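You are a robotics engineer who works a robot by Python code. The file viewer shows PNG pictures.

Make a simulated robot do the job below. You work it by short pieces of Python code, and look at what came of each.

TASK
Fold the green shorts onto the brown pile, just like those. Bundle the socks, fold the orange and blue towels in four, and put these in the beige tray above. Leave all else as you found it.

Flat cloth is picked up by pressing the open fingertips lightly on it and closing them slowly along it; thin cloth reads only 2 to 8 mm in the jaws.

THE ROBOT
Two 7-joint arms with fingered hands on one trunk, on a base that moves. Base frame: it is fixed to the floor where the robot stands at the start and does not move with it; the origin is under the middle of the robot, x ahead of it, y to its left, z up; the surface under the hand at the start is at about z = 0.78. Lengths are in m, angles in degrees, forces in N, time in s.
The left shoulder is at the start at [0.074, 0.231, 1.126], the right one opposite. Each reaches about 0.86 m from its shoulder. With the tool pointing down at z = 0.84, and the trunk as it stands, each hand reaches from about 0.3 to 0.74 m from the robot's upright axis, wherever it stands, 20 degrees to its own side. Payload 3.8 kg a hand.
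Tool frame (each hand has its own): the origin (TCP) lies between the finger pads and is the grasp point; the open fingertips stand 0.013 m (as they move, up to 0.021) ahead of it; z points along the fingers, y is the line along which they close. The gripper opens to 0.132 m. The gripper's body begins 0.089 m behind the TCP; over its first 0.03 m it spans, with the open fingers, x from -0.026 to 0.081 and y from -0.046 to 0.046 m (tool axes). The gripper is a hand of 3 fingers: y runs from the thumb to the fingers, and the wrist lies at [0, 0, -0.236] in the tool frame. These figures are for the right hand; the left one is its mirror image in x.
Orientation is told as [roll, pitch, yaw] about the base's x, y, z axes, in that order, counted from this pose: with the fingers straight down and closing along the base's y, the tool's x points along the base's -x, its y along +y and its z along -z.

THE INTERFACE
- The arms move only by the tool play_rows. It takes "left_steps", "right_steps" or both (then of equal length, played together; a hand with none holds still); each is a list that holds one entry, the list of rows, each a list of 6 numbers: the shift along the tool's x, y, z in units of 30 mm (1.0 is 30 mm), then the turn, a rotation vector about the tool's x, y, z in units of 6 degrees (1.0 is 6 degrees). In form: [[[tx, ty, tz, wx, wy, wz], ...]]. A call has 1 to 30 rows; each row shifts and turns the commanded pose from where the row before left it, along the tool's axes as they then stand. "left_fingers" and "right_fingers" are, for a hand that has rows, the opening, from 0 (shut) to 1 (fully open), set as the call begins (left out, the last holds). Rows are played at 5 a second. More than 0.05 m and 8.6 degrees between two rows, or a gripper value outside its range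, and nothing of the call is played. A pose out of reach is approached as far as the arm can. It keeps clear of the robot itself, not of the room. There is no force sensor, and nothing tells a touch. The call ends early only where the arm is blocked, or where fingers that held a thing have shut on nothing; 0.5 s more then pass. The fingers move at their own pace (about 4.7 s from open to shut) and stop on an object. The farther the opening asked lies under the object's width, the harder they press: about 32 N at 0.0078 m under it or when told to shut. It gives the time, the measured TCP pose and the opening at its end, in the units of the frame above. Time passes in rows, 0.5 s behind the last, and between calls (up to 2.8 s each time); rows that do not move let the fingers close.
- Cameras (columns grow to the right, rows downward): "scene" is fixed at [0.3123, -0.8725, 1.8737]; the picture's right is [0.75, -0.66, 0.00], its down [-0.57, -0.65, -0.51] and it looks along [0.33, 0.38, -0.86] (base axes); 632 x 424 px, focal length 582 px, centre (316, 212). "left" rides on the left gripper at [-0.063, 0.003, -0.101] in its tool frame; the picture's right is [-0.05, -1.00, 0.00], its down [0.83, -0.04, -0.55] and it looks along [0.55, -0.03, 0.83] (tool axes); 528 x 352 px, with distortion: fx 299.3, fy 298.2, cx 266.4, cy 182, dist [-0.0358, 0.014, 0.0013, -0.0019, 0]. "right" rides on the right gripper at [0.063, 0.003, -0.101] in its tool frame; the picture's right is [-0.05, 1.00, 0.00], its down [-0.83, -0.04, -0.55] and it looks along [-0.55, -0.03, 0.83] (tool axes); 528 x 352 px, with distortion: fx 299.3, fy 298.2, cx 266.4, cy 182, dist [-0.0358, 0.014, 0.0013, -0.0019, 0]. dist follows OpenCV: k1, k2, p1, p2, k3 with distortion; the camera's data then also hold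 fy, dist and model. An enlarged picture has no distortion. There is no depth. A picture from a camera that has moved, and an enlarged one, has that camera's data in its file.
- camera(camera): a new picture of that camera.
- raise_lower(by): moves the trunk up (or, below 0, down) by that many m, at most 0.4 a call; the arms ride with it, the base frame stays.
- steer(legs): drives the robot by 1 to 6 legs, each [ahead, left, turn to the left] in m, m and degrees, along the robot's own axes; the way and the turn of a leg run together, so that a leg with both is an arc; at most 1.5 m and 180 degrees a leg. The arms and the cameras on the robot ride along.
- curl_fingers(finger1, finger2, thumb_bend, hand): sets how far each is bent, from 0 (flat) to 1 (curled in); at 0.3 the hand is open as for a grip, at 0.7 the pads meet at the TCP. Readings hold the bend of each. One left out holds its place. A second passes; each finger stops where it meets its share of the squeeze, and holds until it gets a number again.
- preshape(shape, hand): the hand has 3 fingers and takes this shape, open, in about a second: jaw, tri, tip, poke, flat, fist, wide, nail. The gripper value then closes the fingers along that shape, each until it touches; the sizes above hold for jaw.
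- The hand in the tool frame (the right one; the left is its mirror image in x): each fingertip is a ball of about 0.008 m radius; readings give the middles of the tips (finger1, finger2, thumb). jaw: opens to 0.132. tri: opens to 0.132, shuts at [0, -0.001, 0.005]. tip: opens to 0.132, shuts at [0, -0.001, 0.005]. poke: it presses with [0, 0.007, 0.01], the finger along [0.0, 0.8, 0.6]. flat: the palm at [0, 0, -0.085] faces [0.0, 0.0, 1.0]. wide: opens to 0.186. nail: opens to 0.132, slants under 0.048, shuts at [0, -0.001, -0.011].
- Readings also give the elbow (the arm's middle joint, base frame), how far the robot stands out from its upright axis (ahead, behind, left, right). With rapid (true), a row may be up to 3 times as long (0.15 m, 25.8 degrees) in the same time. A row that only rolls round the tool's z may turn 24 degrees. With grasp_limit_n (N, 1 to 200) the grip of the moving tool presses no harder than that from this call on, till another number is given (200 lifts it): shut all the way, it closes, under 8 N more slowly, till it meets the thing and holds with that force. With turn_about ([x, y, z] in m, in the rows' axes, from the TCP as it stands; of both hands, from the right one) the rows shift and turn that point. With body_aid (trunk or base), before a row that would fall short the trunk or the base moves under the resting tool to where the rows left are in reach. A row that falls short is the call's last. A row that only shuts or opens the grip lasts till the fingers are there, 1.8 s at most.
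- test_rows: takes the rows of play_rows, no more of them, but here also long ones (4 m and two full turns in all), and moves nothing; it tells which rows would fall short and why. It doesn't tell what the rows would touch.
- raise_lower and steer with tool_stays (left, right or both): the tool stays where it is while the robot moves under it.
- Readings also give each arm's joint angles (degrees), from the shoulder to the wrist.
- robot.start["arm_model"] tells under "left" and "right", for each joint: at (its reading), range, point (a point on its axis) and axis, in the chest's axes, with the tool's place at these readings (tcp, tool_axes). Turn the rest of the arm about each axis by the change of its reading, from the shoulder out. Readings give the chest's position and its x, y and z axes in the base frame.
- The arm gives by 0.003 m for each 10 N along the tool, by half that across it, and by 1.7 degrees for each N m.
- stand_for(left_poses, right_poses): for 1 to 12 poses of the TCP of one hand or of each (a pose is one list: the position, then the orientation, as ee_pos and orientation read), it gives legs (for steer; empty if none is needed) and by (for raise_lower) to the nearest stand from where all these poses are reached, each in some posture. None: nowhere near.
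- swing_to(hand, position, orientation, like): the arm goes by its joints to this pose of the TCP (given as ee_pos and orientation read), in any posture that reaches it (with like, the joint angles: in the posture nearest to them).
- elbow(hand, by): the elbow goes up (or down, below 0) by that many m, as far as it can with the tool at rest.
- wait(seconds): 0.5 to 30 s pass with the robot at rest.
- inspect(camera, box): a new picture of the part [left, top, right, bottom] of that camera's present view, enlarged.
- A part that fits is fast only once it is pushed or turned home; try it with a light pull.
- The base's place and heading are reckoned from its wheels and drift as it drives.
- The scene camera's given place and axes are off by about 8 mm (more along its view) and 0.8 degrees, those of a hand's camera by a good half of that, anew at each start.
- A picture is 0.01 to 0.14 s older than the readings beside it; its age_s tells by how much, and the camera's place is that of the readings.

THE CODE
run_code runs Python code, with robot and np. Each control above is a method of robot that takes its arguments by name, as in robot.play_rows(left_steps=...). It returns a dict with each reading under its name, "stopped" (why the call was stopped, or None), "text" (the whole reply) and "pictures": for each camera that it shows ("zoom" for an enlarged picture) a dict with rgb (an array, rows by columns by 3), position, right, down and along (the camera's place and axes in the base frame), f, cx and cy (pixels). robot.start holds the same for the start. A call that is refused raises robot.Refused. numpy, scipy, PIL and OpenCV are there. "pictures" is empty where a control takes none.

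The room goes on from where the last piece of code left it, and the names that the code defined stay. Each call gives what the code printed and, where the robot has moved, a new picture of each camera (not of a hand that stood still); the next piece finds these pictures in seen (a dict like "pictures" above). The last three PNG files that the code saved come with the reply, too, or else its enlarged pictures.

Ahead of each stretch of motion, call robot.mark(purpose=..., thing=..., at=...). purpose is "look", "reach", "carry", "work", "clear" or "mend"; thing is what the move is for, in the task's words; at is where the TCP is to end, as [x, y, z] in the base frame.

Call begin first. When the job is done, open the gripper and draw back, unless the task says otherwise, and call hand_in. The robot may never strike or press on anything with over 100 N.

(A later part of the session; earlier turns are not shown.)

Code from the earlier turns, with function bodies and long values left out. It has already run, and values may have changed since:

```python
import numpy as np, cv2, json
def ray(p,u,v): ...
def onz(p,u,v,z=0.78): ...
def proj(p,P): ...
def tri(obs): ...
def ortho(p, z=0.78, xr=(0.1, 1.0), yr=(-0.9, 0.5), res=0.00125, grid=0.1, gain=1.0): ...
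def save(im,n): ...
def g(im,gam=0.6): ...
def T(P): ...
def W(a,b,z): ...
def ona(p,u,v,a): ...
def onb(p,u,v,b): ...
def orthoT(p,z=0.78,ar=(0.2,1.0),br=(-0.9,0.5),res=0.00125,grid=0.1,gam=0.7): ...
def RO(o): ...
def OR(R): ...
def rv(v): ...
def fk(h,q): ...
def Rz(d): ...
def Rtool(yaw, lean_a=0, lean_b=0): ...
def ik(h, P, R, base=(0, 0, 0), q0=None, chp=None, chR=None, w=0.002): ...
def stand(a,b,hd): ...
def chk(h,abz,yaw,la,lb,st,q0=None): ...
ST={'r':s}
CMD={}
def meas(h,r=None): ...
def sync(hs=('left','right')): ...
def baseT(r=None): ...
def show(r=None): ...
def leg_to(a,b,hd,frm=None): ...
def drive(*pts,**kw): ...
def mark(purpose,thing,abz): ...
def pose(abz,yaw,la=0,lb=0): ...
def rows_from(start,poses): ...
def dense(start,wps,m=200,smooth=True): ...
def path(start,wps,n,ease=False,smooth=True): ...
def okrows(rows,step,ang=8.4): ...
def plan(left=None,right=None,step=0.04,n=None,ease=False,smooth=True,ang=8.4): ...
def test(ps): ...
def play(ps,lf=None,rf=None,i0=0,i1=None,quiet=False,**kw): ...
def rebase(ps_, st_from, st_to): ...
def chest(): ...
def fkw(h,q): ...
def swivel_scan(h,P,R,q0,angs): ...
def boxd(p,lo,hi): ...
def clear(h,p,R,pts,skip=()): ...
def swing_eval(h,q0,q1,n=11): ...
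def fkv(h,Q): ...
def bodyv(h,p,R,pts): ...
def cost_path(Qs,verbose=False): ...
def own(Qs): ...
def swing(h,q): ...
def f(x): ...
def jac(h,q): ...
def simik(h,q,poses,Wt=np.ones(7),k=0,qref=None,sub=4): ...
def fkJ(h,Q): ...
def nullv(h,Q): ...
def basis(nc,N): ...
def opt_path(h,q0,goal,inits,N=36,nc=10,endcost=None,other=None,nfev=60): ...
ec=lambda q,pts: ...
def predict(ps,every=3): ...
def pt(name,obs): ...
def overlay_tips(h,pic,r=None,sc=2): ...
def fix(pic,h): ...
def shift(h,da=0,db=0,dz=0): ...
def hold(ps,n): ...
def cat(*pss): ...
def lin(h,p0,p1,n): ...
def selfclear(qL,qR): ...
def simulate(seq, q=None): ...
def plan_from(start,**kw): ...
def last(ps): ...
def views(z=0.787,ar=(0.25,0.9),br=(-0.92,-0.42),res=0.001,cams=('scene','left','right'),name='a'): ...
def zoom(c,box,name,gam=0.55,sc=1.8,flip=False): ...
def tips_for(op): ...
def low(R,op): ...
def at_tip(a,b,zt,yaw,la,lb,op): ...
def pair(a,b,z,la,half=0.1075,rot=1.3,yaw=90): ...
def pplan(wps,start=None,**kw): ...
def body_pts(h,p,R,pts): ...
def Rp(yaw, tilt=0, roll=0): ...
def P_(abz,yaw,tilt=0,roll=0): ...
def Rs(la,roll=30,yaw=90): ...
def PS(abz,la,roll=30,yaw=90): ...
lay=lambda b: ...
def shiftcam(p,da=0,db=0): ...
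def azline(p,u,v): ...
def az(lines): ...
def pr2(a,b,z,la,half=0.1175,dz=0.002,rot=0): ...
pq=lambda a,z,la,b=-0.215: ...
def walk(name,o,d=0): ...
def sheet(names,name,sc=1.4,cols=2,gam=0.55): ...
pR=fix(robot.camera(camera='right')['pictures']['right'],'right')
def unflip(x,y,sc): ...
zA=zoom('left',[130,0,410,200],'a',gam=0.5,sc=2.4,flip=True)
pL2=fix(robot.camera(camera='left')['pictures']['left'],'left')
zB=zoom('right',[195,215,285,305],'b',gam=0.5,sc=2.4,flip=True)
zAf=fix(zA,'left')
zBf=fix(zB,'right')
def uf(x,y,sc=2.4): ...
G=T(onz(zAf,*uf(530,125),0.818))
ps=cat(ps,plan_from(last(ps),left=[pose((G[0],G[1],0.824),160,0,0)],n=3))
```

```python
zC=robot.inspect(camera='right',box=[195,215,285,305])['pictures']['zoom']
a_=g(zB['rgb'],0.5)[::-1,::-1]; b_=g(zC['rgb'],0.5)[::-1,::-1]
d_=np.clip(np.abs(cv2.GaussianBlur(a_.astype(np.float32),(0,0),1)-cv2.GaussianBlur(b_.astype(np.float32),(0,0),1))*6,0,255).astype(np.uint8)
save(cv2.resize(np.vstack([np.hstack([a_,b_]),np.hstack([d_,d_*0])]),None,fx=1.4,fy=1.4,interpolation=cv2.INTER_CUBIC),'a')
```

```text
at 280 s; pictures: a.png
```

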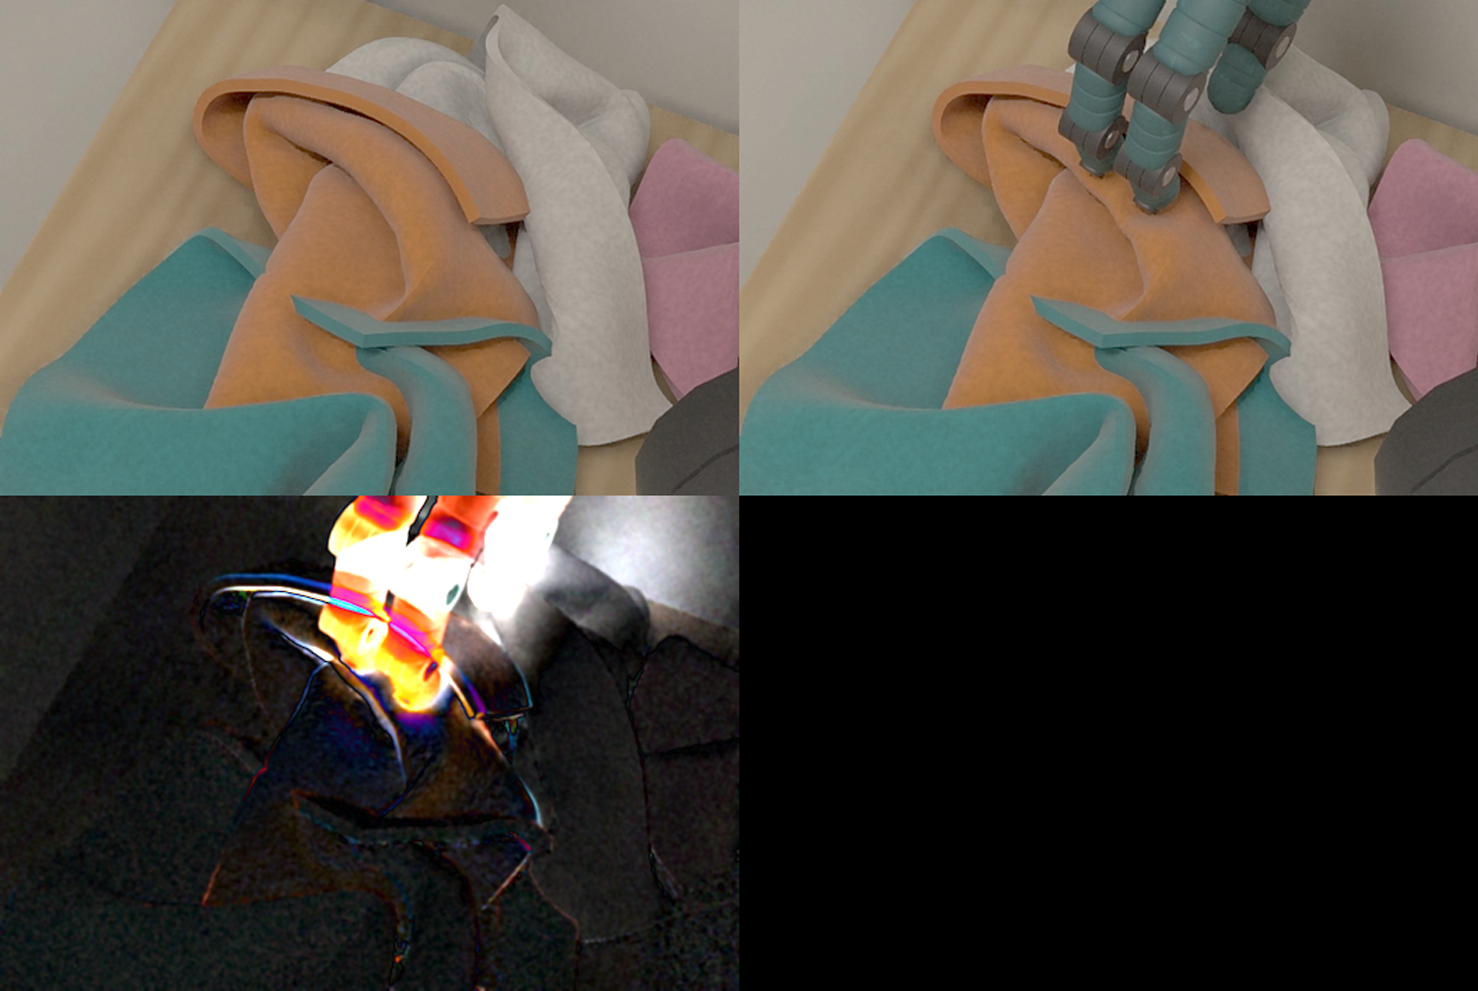

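```python
mark('reach','orange towel',(G[0],G[1]+0.002,0.821))
ps=plan(left=[pose((G[0]+0.001,G[1]+0.002,0.821),160,0,0)],n=3)
r=play(hold(ps,8),lf=0.0,quiet=True)
print(r['left_opening'])
mark('carry','orange towel',(G[0],G[1]+0.005,0.865))
ps=plan(left=[pose((G[0],G[1]+0.005,0.865),160,0,0)],n=4,ease=True)
r=play(ps)
zoom('left',[100,20,440,300],'a',gam=0.5,sc=2.2,flip=True)
zoom('right',[170,180,330,325],'b',gam=0.5,sc=2.2,flip=True)
```

```text
0.0
t 284.1 stopped None base [-0.097  0.481 22.   ] chest [0.0269, 0.4959, 1.1058]
  left tcp [0.3822, 0.9961, 0.8647] dev mm [-0.2, 0.4, -0.3] ang 0.2 z [-0.0, -0.0, -1.0] y [-0.34, -0.94, 0.0] open 0.0 bend [0.75, 0.74, 0.89] 
     tips [[-0.0117, -0.0048, 0.0021], [0.0126, -0.002, 0.0039], [-0.0001, 0.0059, -0.0008]] q [103.6, 57.9, -78.1, 60.3, -84.4, 85.5, 72.9] elb [0.085 0.981 1.123]
  right tcp [0.3864, 0.5625, 1.0603] dev mm [-0.3, 0.7, -0.1] ang 0.0 z [0.16, 0.06, -0.98] y [-0.91, -0.37, -0.18] open 0.0465 bend [0.56, 0.56, 0.56] 
     tips [[0.0124, 0.0309, 0.005], [-0.0117, 0.0302, 0.0054], [-0.0005, -0.0321, 0.0042]] q [133.4, 62.8, -80.7, 106.4, -72.8, 90.6, 72.8] elb [0.35  0.249 1.262]
at 285 s; pictures: scene, left, a.png, b.png
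```

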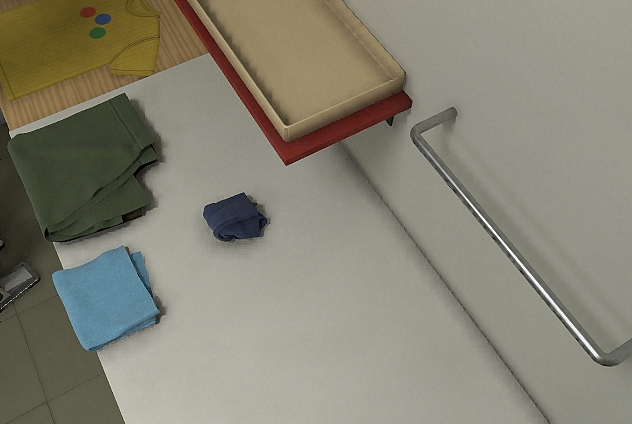

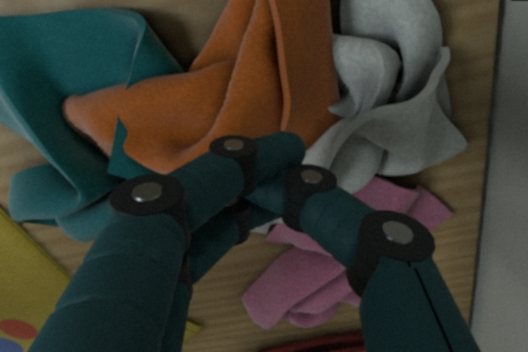

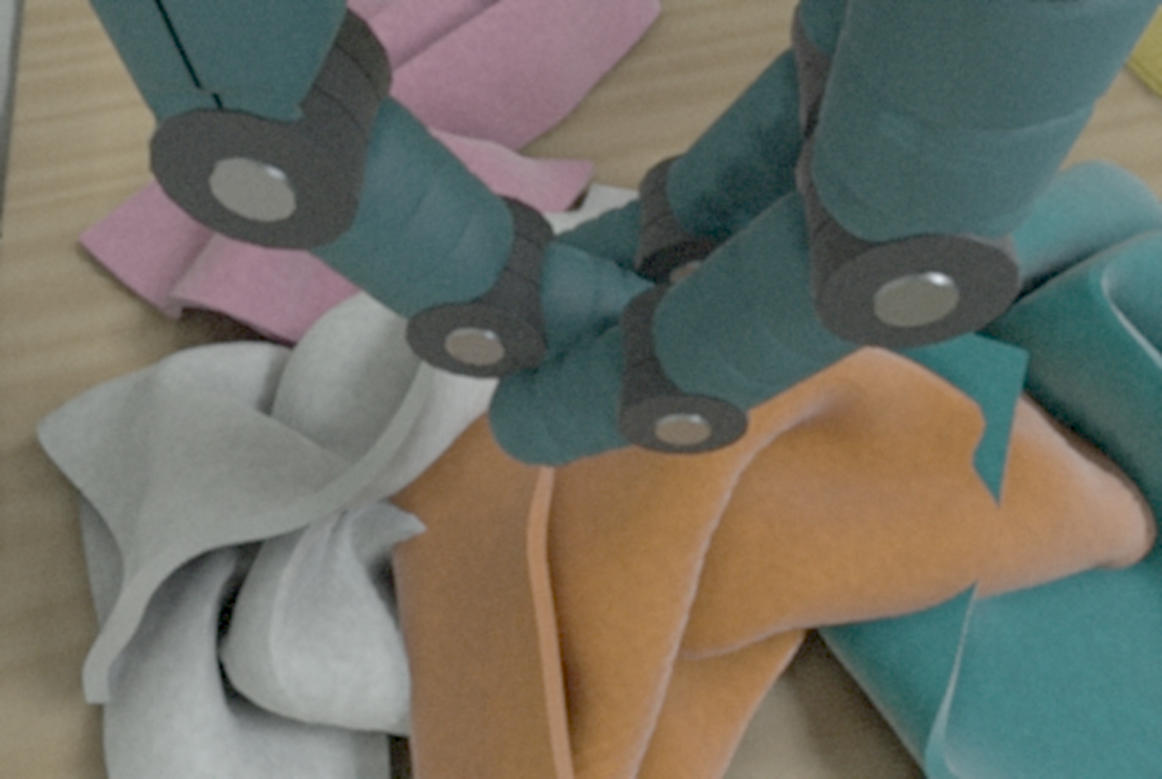

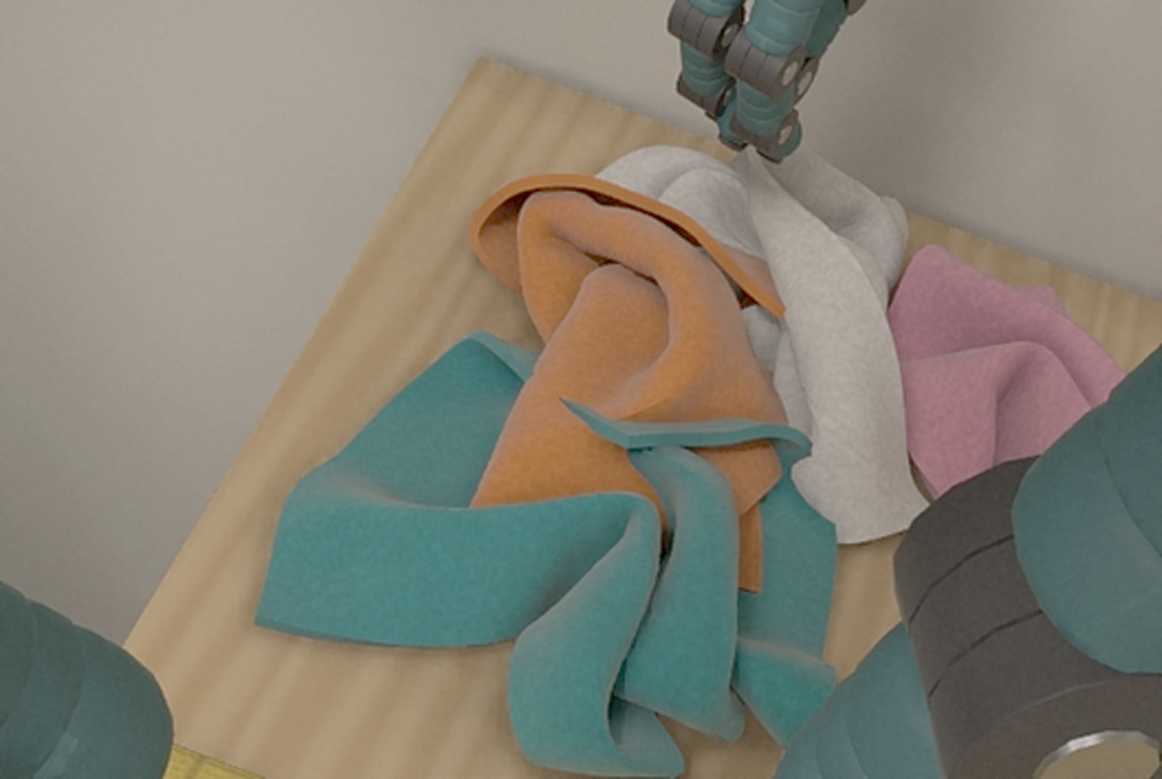

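```python
zl=fix(robot.inspect(camera='left',box=[150,0,420,180])['pictures']['zoom'],'left')
zr=fix(robot.inspect(camera='right',box=[190,215,290,315])['pictures']['zoom'],'right')
def tipsW(h):
    P,R=meas(h); return np.array([P+R@np.array(t) for t in ST['r'][h+'_fingertips']])
def annot(z,pts,name,sc=2.4,gam=0.5,rad=0.008,flip=True,grid=True):
    im=g(z['rgb'],gam); H,Wd=im.shape[:2]
    if flip: im=im[::-1,::-1]
    im=cv2.resize(np.ascontiguousarray(im),None,fx=sc,fy=sc,interpolation=cv2.INTER_CUBIC)
    for P in pts:
        u,v=proj(z,P); 
        if flip: u,v=Wd-1-u,H-1-v
        rr=rad*z['f']/((np.array(P)-z['position'])@np.array(z['along']))*sc
        cv2.circle(im,(int((u+0.5)*sc),int((v+0.5)*sc)),max(2,int(rr)),(255,255,0),1)
    save(im,name)
annot(zl,tipsW('left'),'a'); annot(zr,tipsW('left'),'b')
```

```text
at 286 s; pictures: a.png, b.png
```

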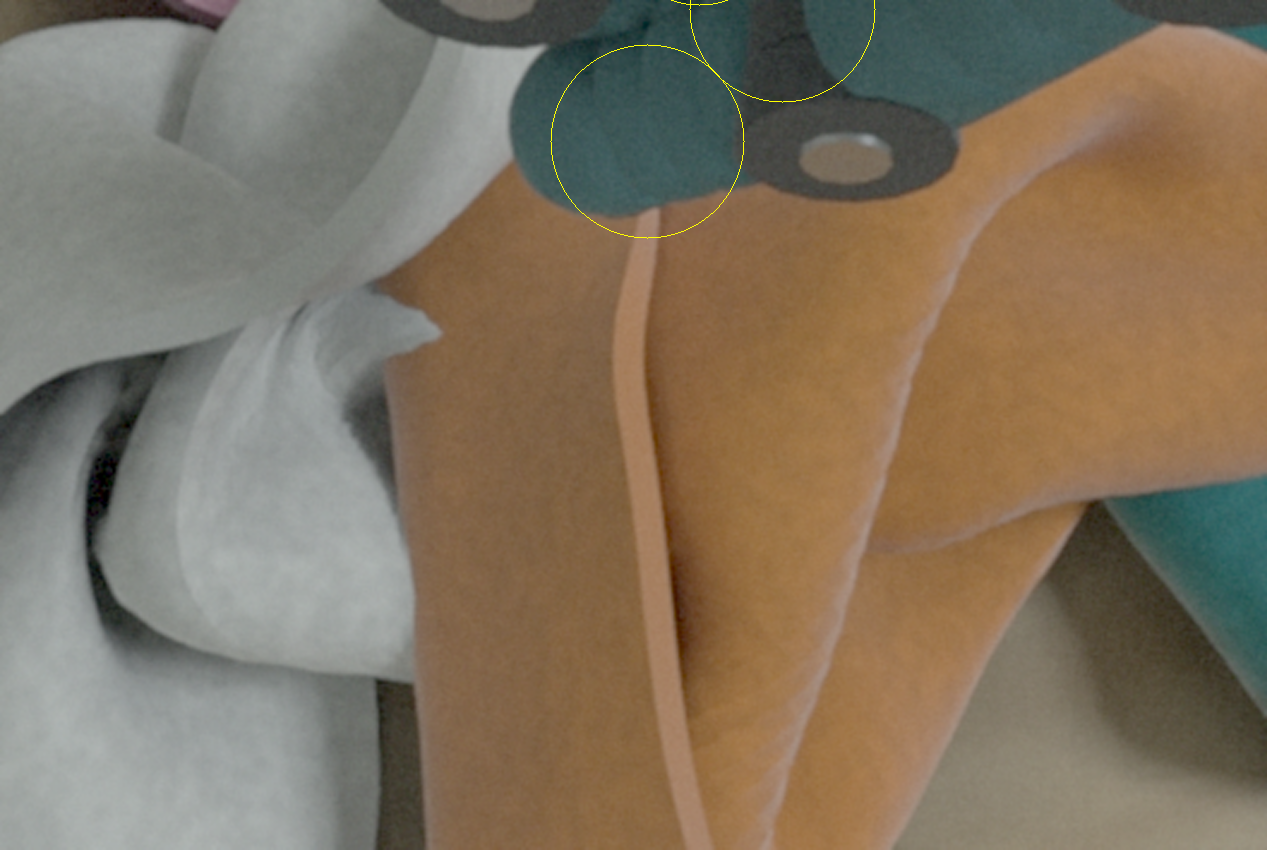

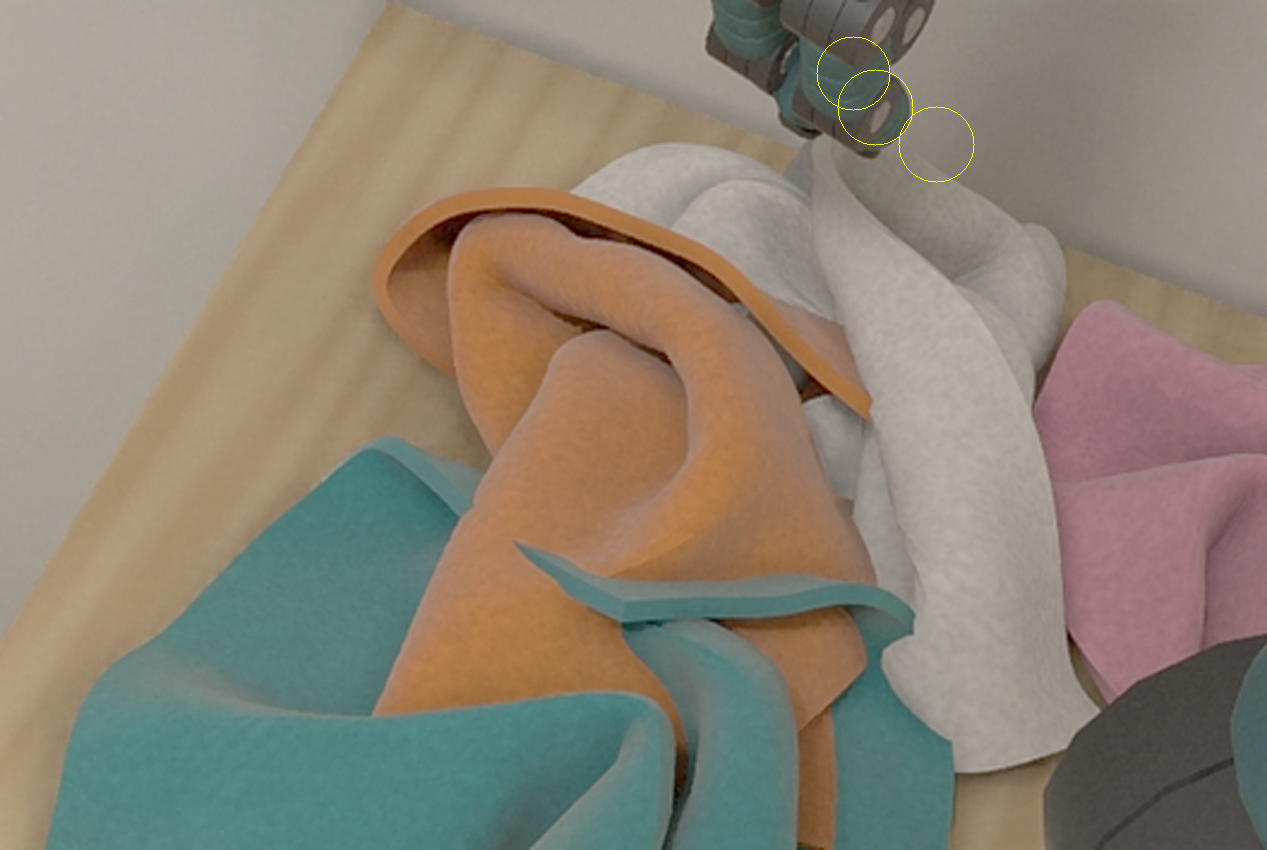

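```python
def dens(pts,n=200):
    pts=np.array(pts,float); s=np.r_[0,np.cumsum(np.linalg.norm(np.diff(pts,axis=0),axis=1))]; t=np.linspace(0,s[-1],n); return np.c_[np.interp(t,s,pts[:,0]),np.interp(t,s,pts[:,1])]
def curve3(zl,ptsl,zr,ptsr,off=(0,0)):
    dr=dens(ptsr); out=[]
    for p in ptsl:
        best=min((tri([(zl,*uf(*p)),(zr,*uf(q[0]+off[0],q[1]+off[1]))]) for q in dr),key=lambda x:x[1][0]); out.append(best[0]); print(p,np.round(T(best[0]),4),round(best[1][0],4))
    return out
OFF=(55,28)
E=curve3(zl,[(650,215),(630,340),(640,470),(655,590),(672,720),(697,845)],zr,[(870,412),(800,350),(735,285),(670,243),(600,213),(530,197),(460,205),(405,240),(380,285)],OFF)
print('ridge'); Rg=curve3(zl,[(1100,140),(975,240),(915,380),(865,550),(820,700),(770,840)],zr,[(600,575),(685,470),(690,400),(660,350),(590,320),(510,280)],OFF)
for n,a_,b_ in [('teal tip',(838,268),(500,507))]: pass
print(T(onz(zl,*uf(440,332),0.79)),T(onz(zl,*uf(400,470),0.785)),T(onz(zl,*uf(415,650),0.785)))
```

```text
(650, 215) [0.396 1.001 0.795] 0.0001
(630, 340) [0.379 1.008 0.799] 0.0
(640, 470) [0.363 1.011 0.802] 0.0001
(655, 590) [0.35  1.013 0.802] 0.0
(672, 720) [0.338 1.014 0.8  ] 0.0002
(697, 845) [0.327 1.015 0.798] 0.0002
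ridge
(1100, 140) [0.38  0.947 0.813] 0.0015
(975, 240) [0.379 0.963 0.8  ] 0.0001
(915, 380) [0.376 0.966 0.754] 0.0
(865, 550) [0.349 0.988 0.792] 0.0001
(820, 700) [0.336 0.997 0.786] 0.0
(770, 840) [0.326 1.007 0.78 ] 0.0007
[0.391 1.031 0.79 ] [0.376 1.04  0.785] [0.355 1.041 0.785]
at 286 s; pictures: none, as the robot has not moved
```

```python
def PO(a,b,z,lb=30,rot=-10): return (W(a,b,z),Rz(rot)@Rtool(180,0,lb))
ps=plan(left=[PO(0.367,1.000,0.845),PO(0.368,1.010,0.822)],n=8,ease=True)
simulate([('rows',ps)])
mark('mend','orange towel',(0.368,1.010,0.822))
r=play(ps,lf=0.034)
zl=fix(robot.inspect(camera='left',box=[150,60,390,260])['pictures']['zoom'],'left')
zr=fix(robot.inspect(camera='right',box=[190,215,290,315])['pictures']['zoom'],'right')
annot(zl,tipsW('left'),'a'); annot(zr,tipsW('left'),'b'); print(T(tipsW('left')))
```

```text
rows left 8 q [ 103.   59.  -90.   85. -115.   82.  112.] err 0.000 lim [64. 82. 57. 57. 49. 31. 60.] {'shelf': 0.643, 'rail': 1.339, 'wall': 0.502, 'table': 0.029, 'lwall': 0.067, 'shelf2': 0.255} elb [0.078 0.987 1.118]
rows right 8 q [133.  63. -81. 107. -73.  91.  73.] err 0.000 lim [37. 84. 66. 37. 91. 24. 99.] {'shelf': 0.308, 'rail': 0.77, 'wall': 0.493, 'table': 0.267, 'lwall': 0.516, 'shelf2': 0.243} elb [0.35  0.249 1.262]
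   self (0.243, [0.161, 0.154]) hand dist max 0.508
t 288.3 stopped None base [-0.097  0.481 22.   ] chest [0.027, 0.4959, 1.1054]
  left tcp [0.3674, 1.011, 0.822] dev mm [-0.6, 1.0, 0.0] ang 0.3 z [0.09, 0.49, -0.87] y [-0.15, -0.86, -0.5] open 0.035 bend [0.6, 0.6, 0.59] 
     tips [[-0.0118, 0.0252, 0.0055], [0.0126, 0.0257, 0.0047], [-0.0005, -0.0264, 0.0043]] q [103.9, 59.5, -90.7, 84.7, -114.0, 80.8, 112.2] elb [0.078 0.988 1.12 ]
  right tcp [0.3863, 0.5623, 1.0604] dev mm [-0.4, 0.6, 0.0] ang 0.0 z [0.16, 0.06, -0.98] y [-0.91, -0.37, -0.18] open 0.0465 bend [0.56, 0.56, 0.56] 
     tips [[0.0124, 0.0309, 0.005], [-0.0117, 0.0302, 0.0054], [-0.0005, -0.0321, 0.0042]] q [133.5, 62.8, -80.6, 106.4, -72.8, 90.6, 72.8] elb [0.35  0.249 1.262]
[[0.353 0.994 0.805]
 [0.376 0.989 0.805]
 [0.371 1.036 0.831]]
at 289 s; pictures: scene, left, a.png, b.png
```

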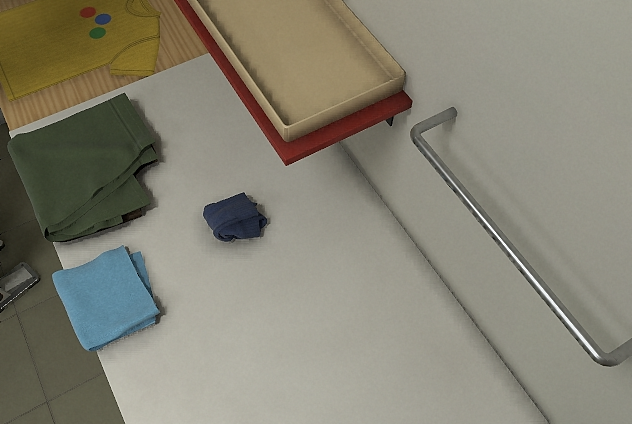

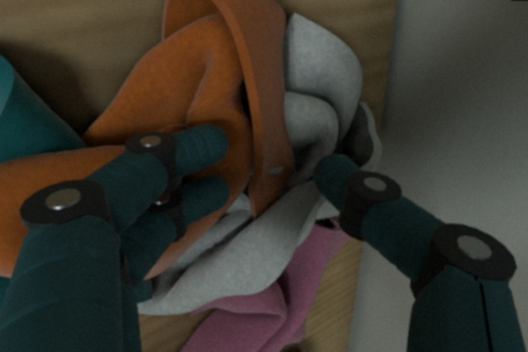

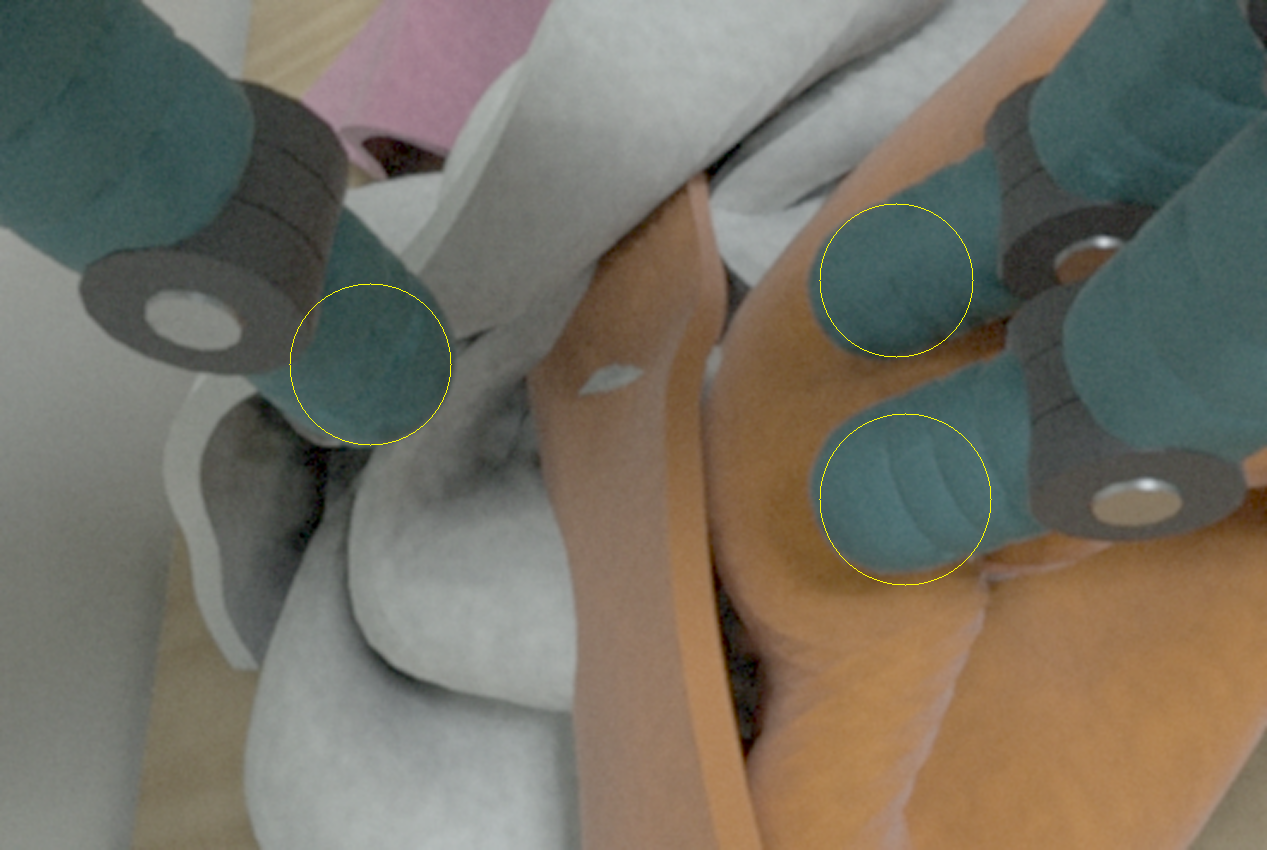

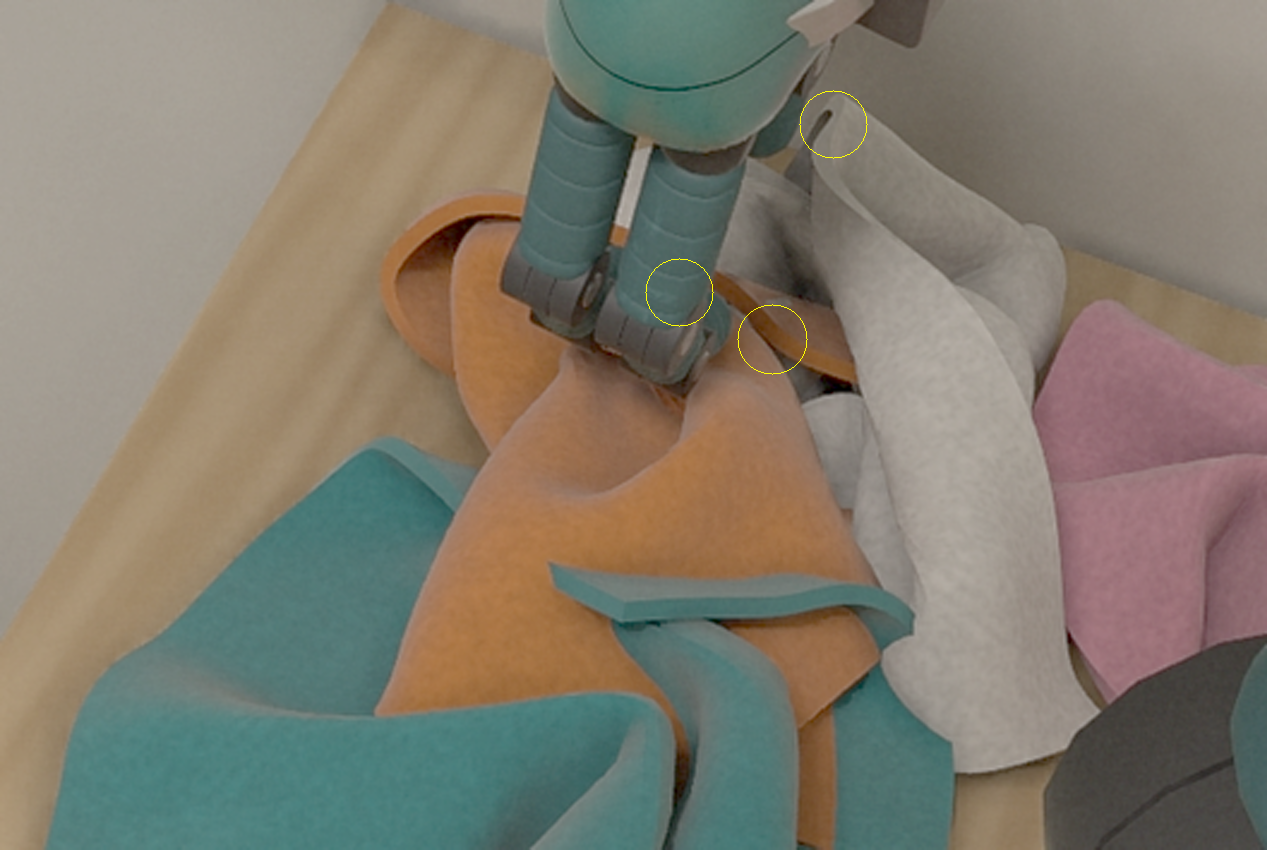

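```python
P,R=CMD['left']; tgt=(P+R@np.array([0,0.002,0.026]),R)
mark('mend','orange towel',T(tgt[0]))
r=play(plan(left=[tgt],n=4,ease=True))
zl=fix(robot.inspect(camera='left',box=[150,60,390,260])['pictures']['zoom'],'left')
zr=fix(robot.inspect(camera='right',box=[190,215,290,315])['pictures']['zoom'],'right')
annot(zl,tipsW('left'),'a'); annot(zr,[],'b'); print(T(tipsW('left')))
```

```text
t 289.9 stopped None base [-0.097  0.481 22.   ] chest [0.0262, 0.4951, 1.1055]
  left tcp [0.3703, 1.019, 0.8029] dev mm [0.3, -2.1, 4.4] ang 0.6 z [0.09, 0.48, -0.87] y [-0.15, -0.86, -0.49] open 0.0339 bend [0.61, 0.61, 0.59] 
     tips [[-0.0113, 0.0228, 0.0048], [0.0124, 0.0225, 0.0046], [-0.0005, -0.0264, 0.0043]] q [101.8, 58.5, -90.7, 81.8, -114.9, 78.1, 111.1] elb [0.079 0.986 1.109]
  right tcp [0.386, 0.5616, 1.0602] dev mm [-0.7, -0.1, -0.2] ang 0.0 z [0.16, 0.06, -0.98] y [-0.91, -0.37, -0.18] open 0.0465 bend [0.56, 0.56, 0.56] 
     tips [[0.0124, 0.0309, 0.005], [-0.0117, 0.0302, 0.0054], [-0.0005, -0.0321, 0.0042]] q [133.4, 62.8, -80.6, 106.4, -72.8, 90.6, 72.8] elb [0.35  0.249 1.262]
[[0.356 1.004 0.787]
 [0.38  1.    0.788]
 [0.374 1.044 0.812]]
at 290 s; pictures: scene, left, a.png, b.png
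```

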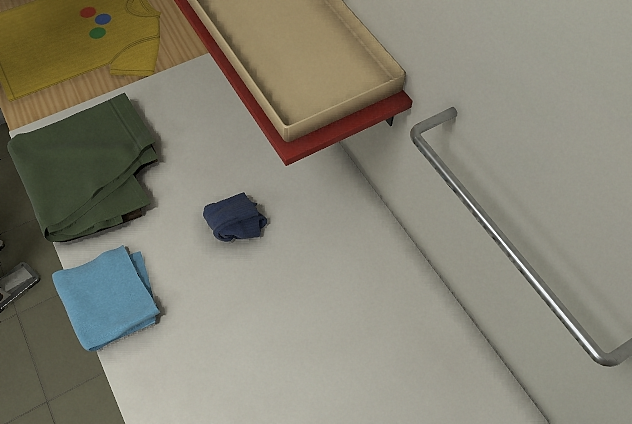

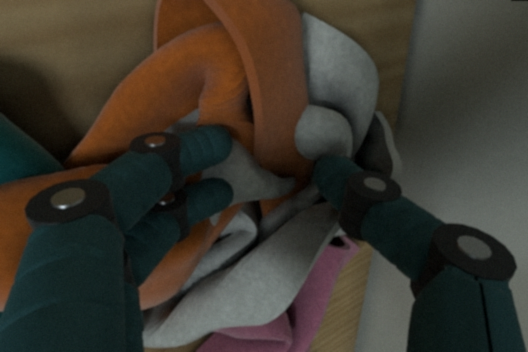

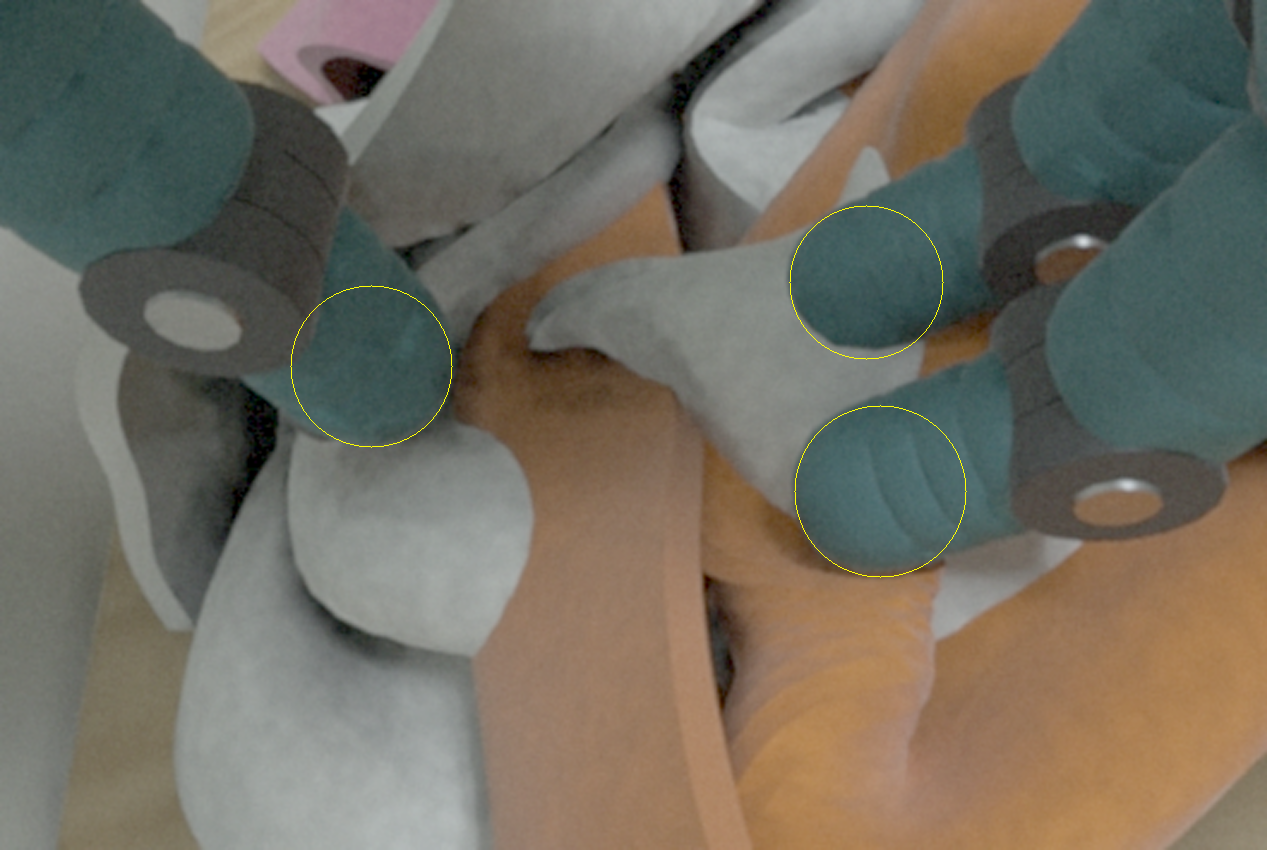

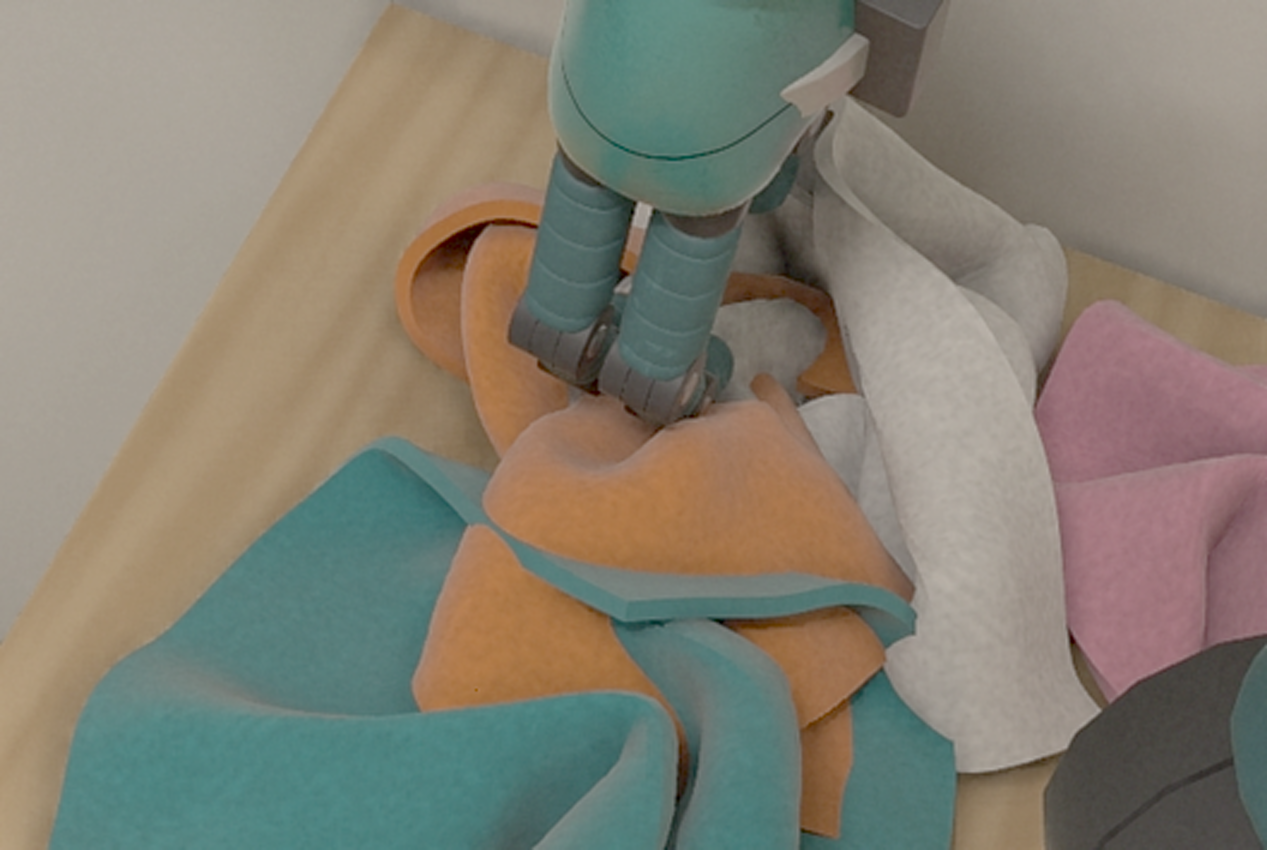

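```python
E=curve3(zl,[(675,200),(690,420),(685,560),(700,700),(725,840)],zr,[(850,390),(830,310),(770,280),(725,280),(640,255),(540,212),(480,215),(425,250),(402,290)],(58,28))
P,R=meas('left'); print([np.round((e-P)@R,4) for e in E])
pl3=fix(robot.camera(camera='left')['pictures']['left'],'left')
save(np.hstack([orthoT(pl3,z=0.79,ar=(0.26,0.46),br=(0.92,1.1),res=0.00025,grid=0.02,gam=0.5),orthoT(zAf,z=0.79,ar=(0.26,0.46),br=(0.92,1.1),res=0.00025,grid=0.02,gam=0.8)]),'a')
```

```text
(675, 200) [0.406 1.021 0.784] 0.0
(690, 420) [0.369 1.02  0.791] 0.0
(685, 560) [0.357 1.024 0.787] 0.0
(700, 700) [0.342 1.025 0.787] 0.0
(725, 840) [0.329 1.023 0.789] 0.0001
[array([0.035, 0.002, 0.02 ]), array([-0.001,  0.005,  0.011]), array([-0.015,  0.005,  0.015]), array([-0.029,  0.007,  0.014]), array([-0.041,  0.009,  0.011])]
at 290 s; pictures: a.png
```

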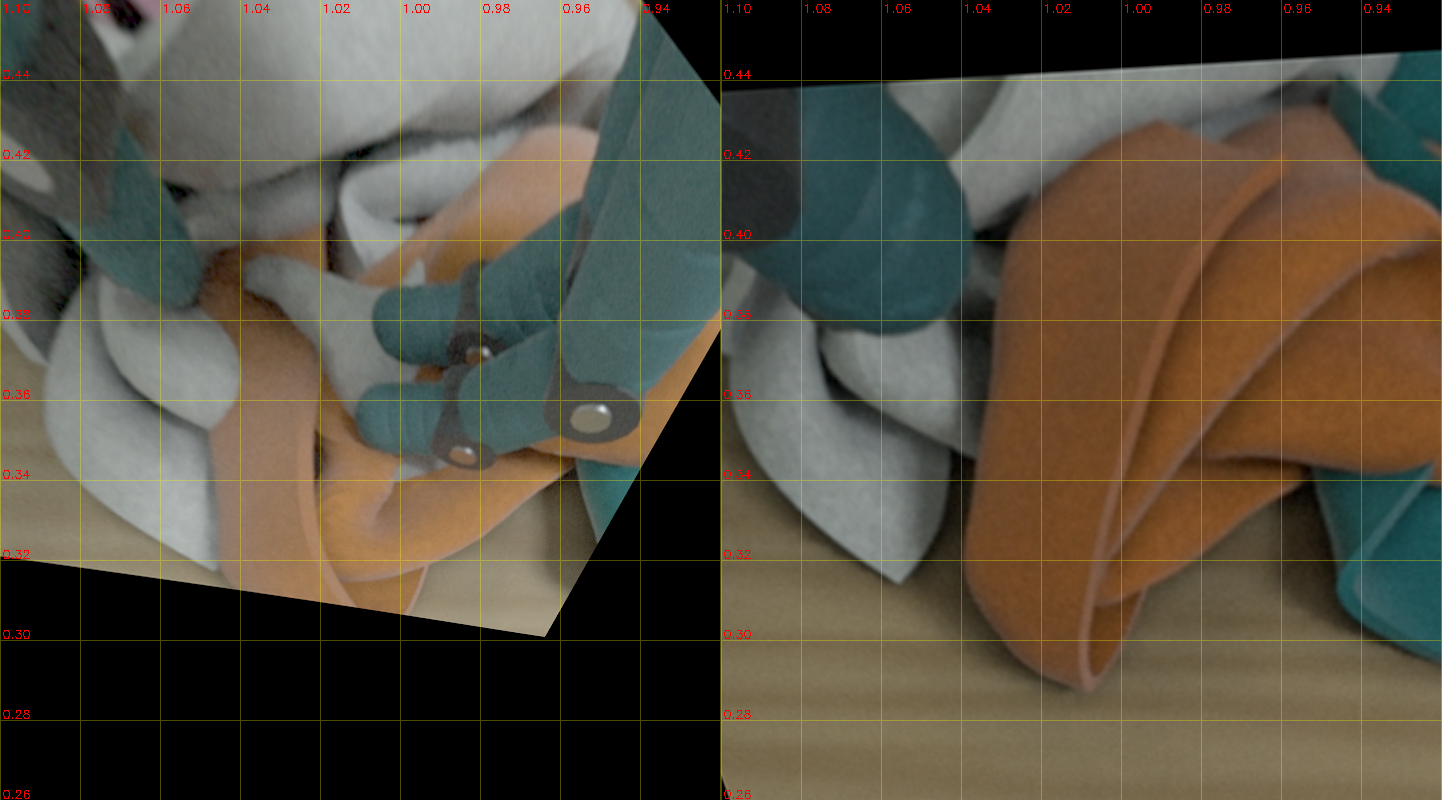

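```python
ps=plan(left=[PO(0.367,1.002,0.826,lb=24),pose((0.36,0.968,0.852),168,0,0)],n=8,ease=True)
mark('mend','orange towel',(0.36,0.968,0.852))
r=play(ps,lf=0.052)
zl=fix(robot.inspect(camera='left',box=[100,0,440,240])['pictures']['zoom'],'left')
zr=fix(robot.inspect(camera='right',box=[190,215,290,315])['pictures']['zoom'],'right')
annot(zl,tipsW('left'),'a'); annot(zr,[],'b'); print(T(tipsW('left')))
save(orthoT(zl,z=0.8,ar=(0.28,0.46),br=(0.88,1.08),res=0.00025,grid=0.02,gam=0.5),'c')
```

```text
t 291.9 stopped None base [-0.097  0.481 22.   ] chest [0.027, 0.4959, 1.1052]
  left tcp [0.36, 0.9684, 0.8522] dev mm [0.0, 0.4, 0.2] ang 0.1 z [0.0, -0.0, -1.0] y [-0.21, -0.98, 0.0] open 0.0522 bend [0.54, 0.54, 0.54] 
     tips [[-0.0117, 0.0343, 0.0048], [0.0122, 0.0351, 0.0051], [0.0002, -0.0353, 0.0037]] q [102.7, 62.5, -79.9, 73.5, -84.2, 82.2, 89.2] elb [0.064 0.997 1.125]
  right tcp [0.3868, 0.5622, 1.0603] dev mm [0.1, 0.5, -0.1] ang 0.0 z [0.16, 0.06, -0.98] y [-0.91, -0.37, -0.18] open 0.0465 bend [0.56, 0.56, 0.56] 
     tips [[0.0124, 0.0309, 0.005], [-0.0117, 0.0302, 0.0054], [-0.0005, -0.0321, 0.0042]] q [133.5, 62.9, -80.6, 106.4, -72.7, 90.7, 72.8] elb [0.351 0.249 1.262]
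[[0.341 0.937 0.847]
 [0.365 0.932 0.847]
 [0.368 1.003 0.849]]
at 292 s; pictures: scene, left, a.png, b.png, c.png
```

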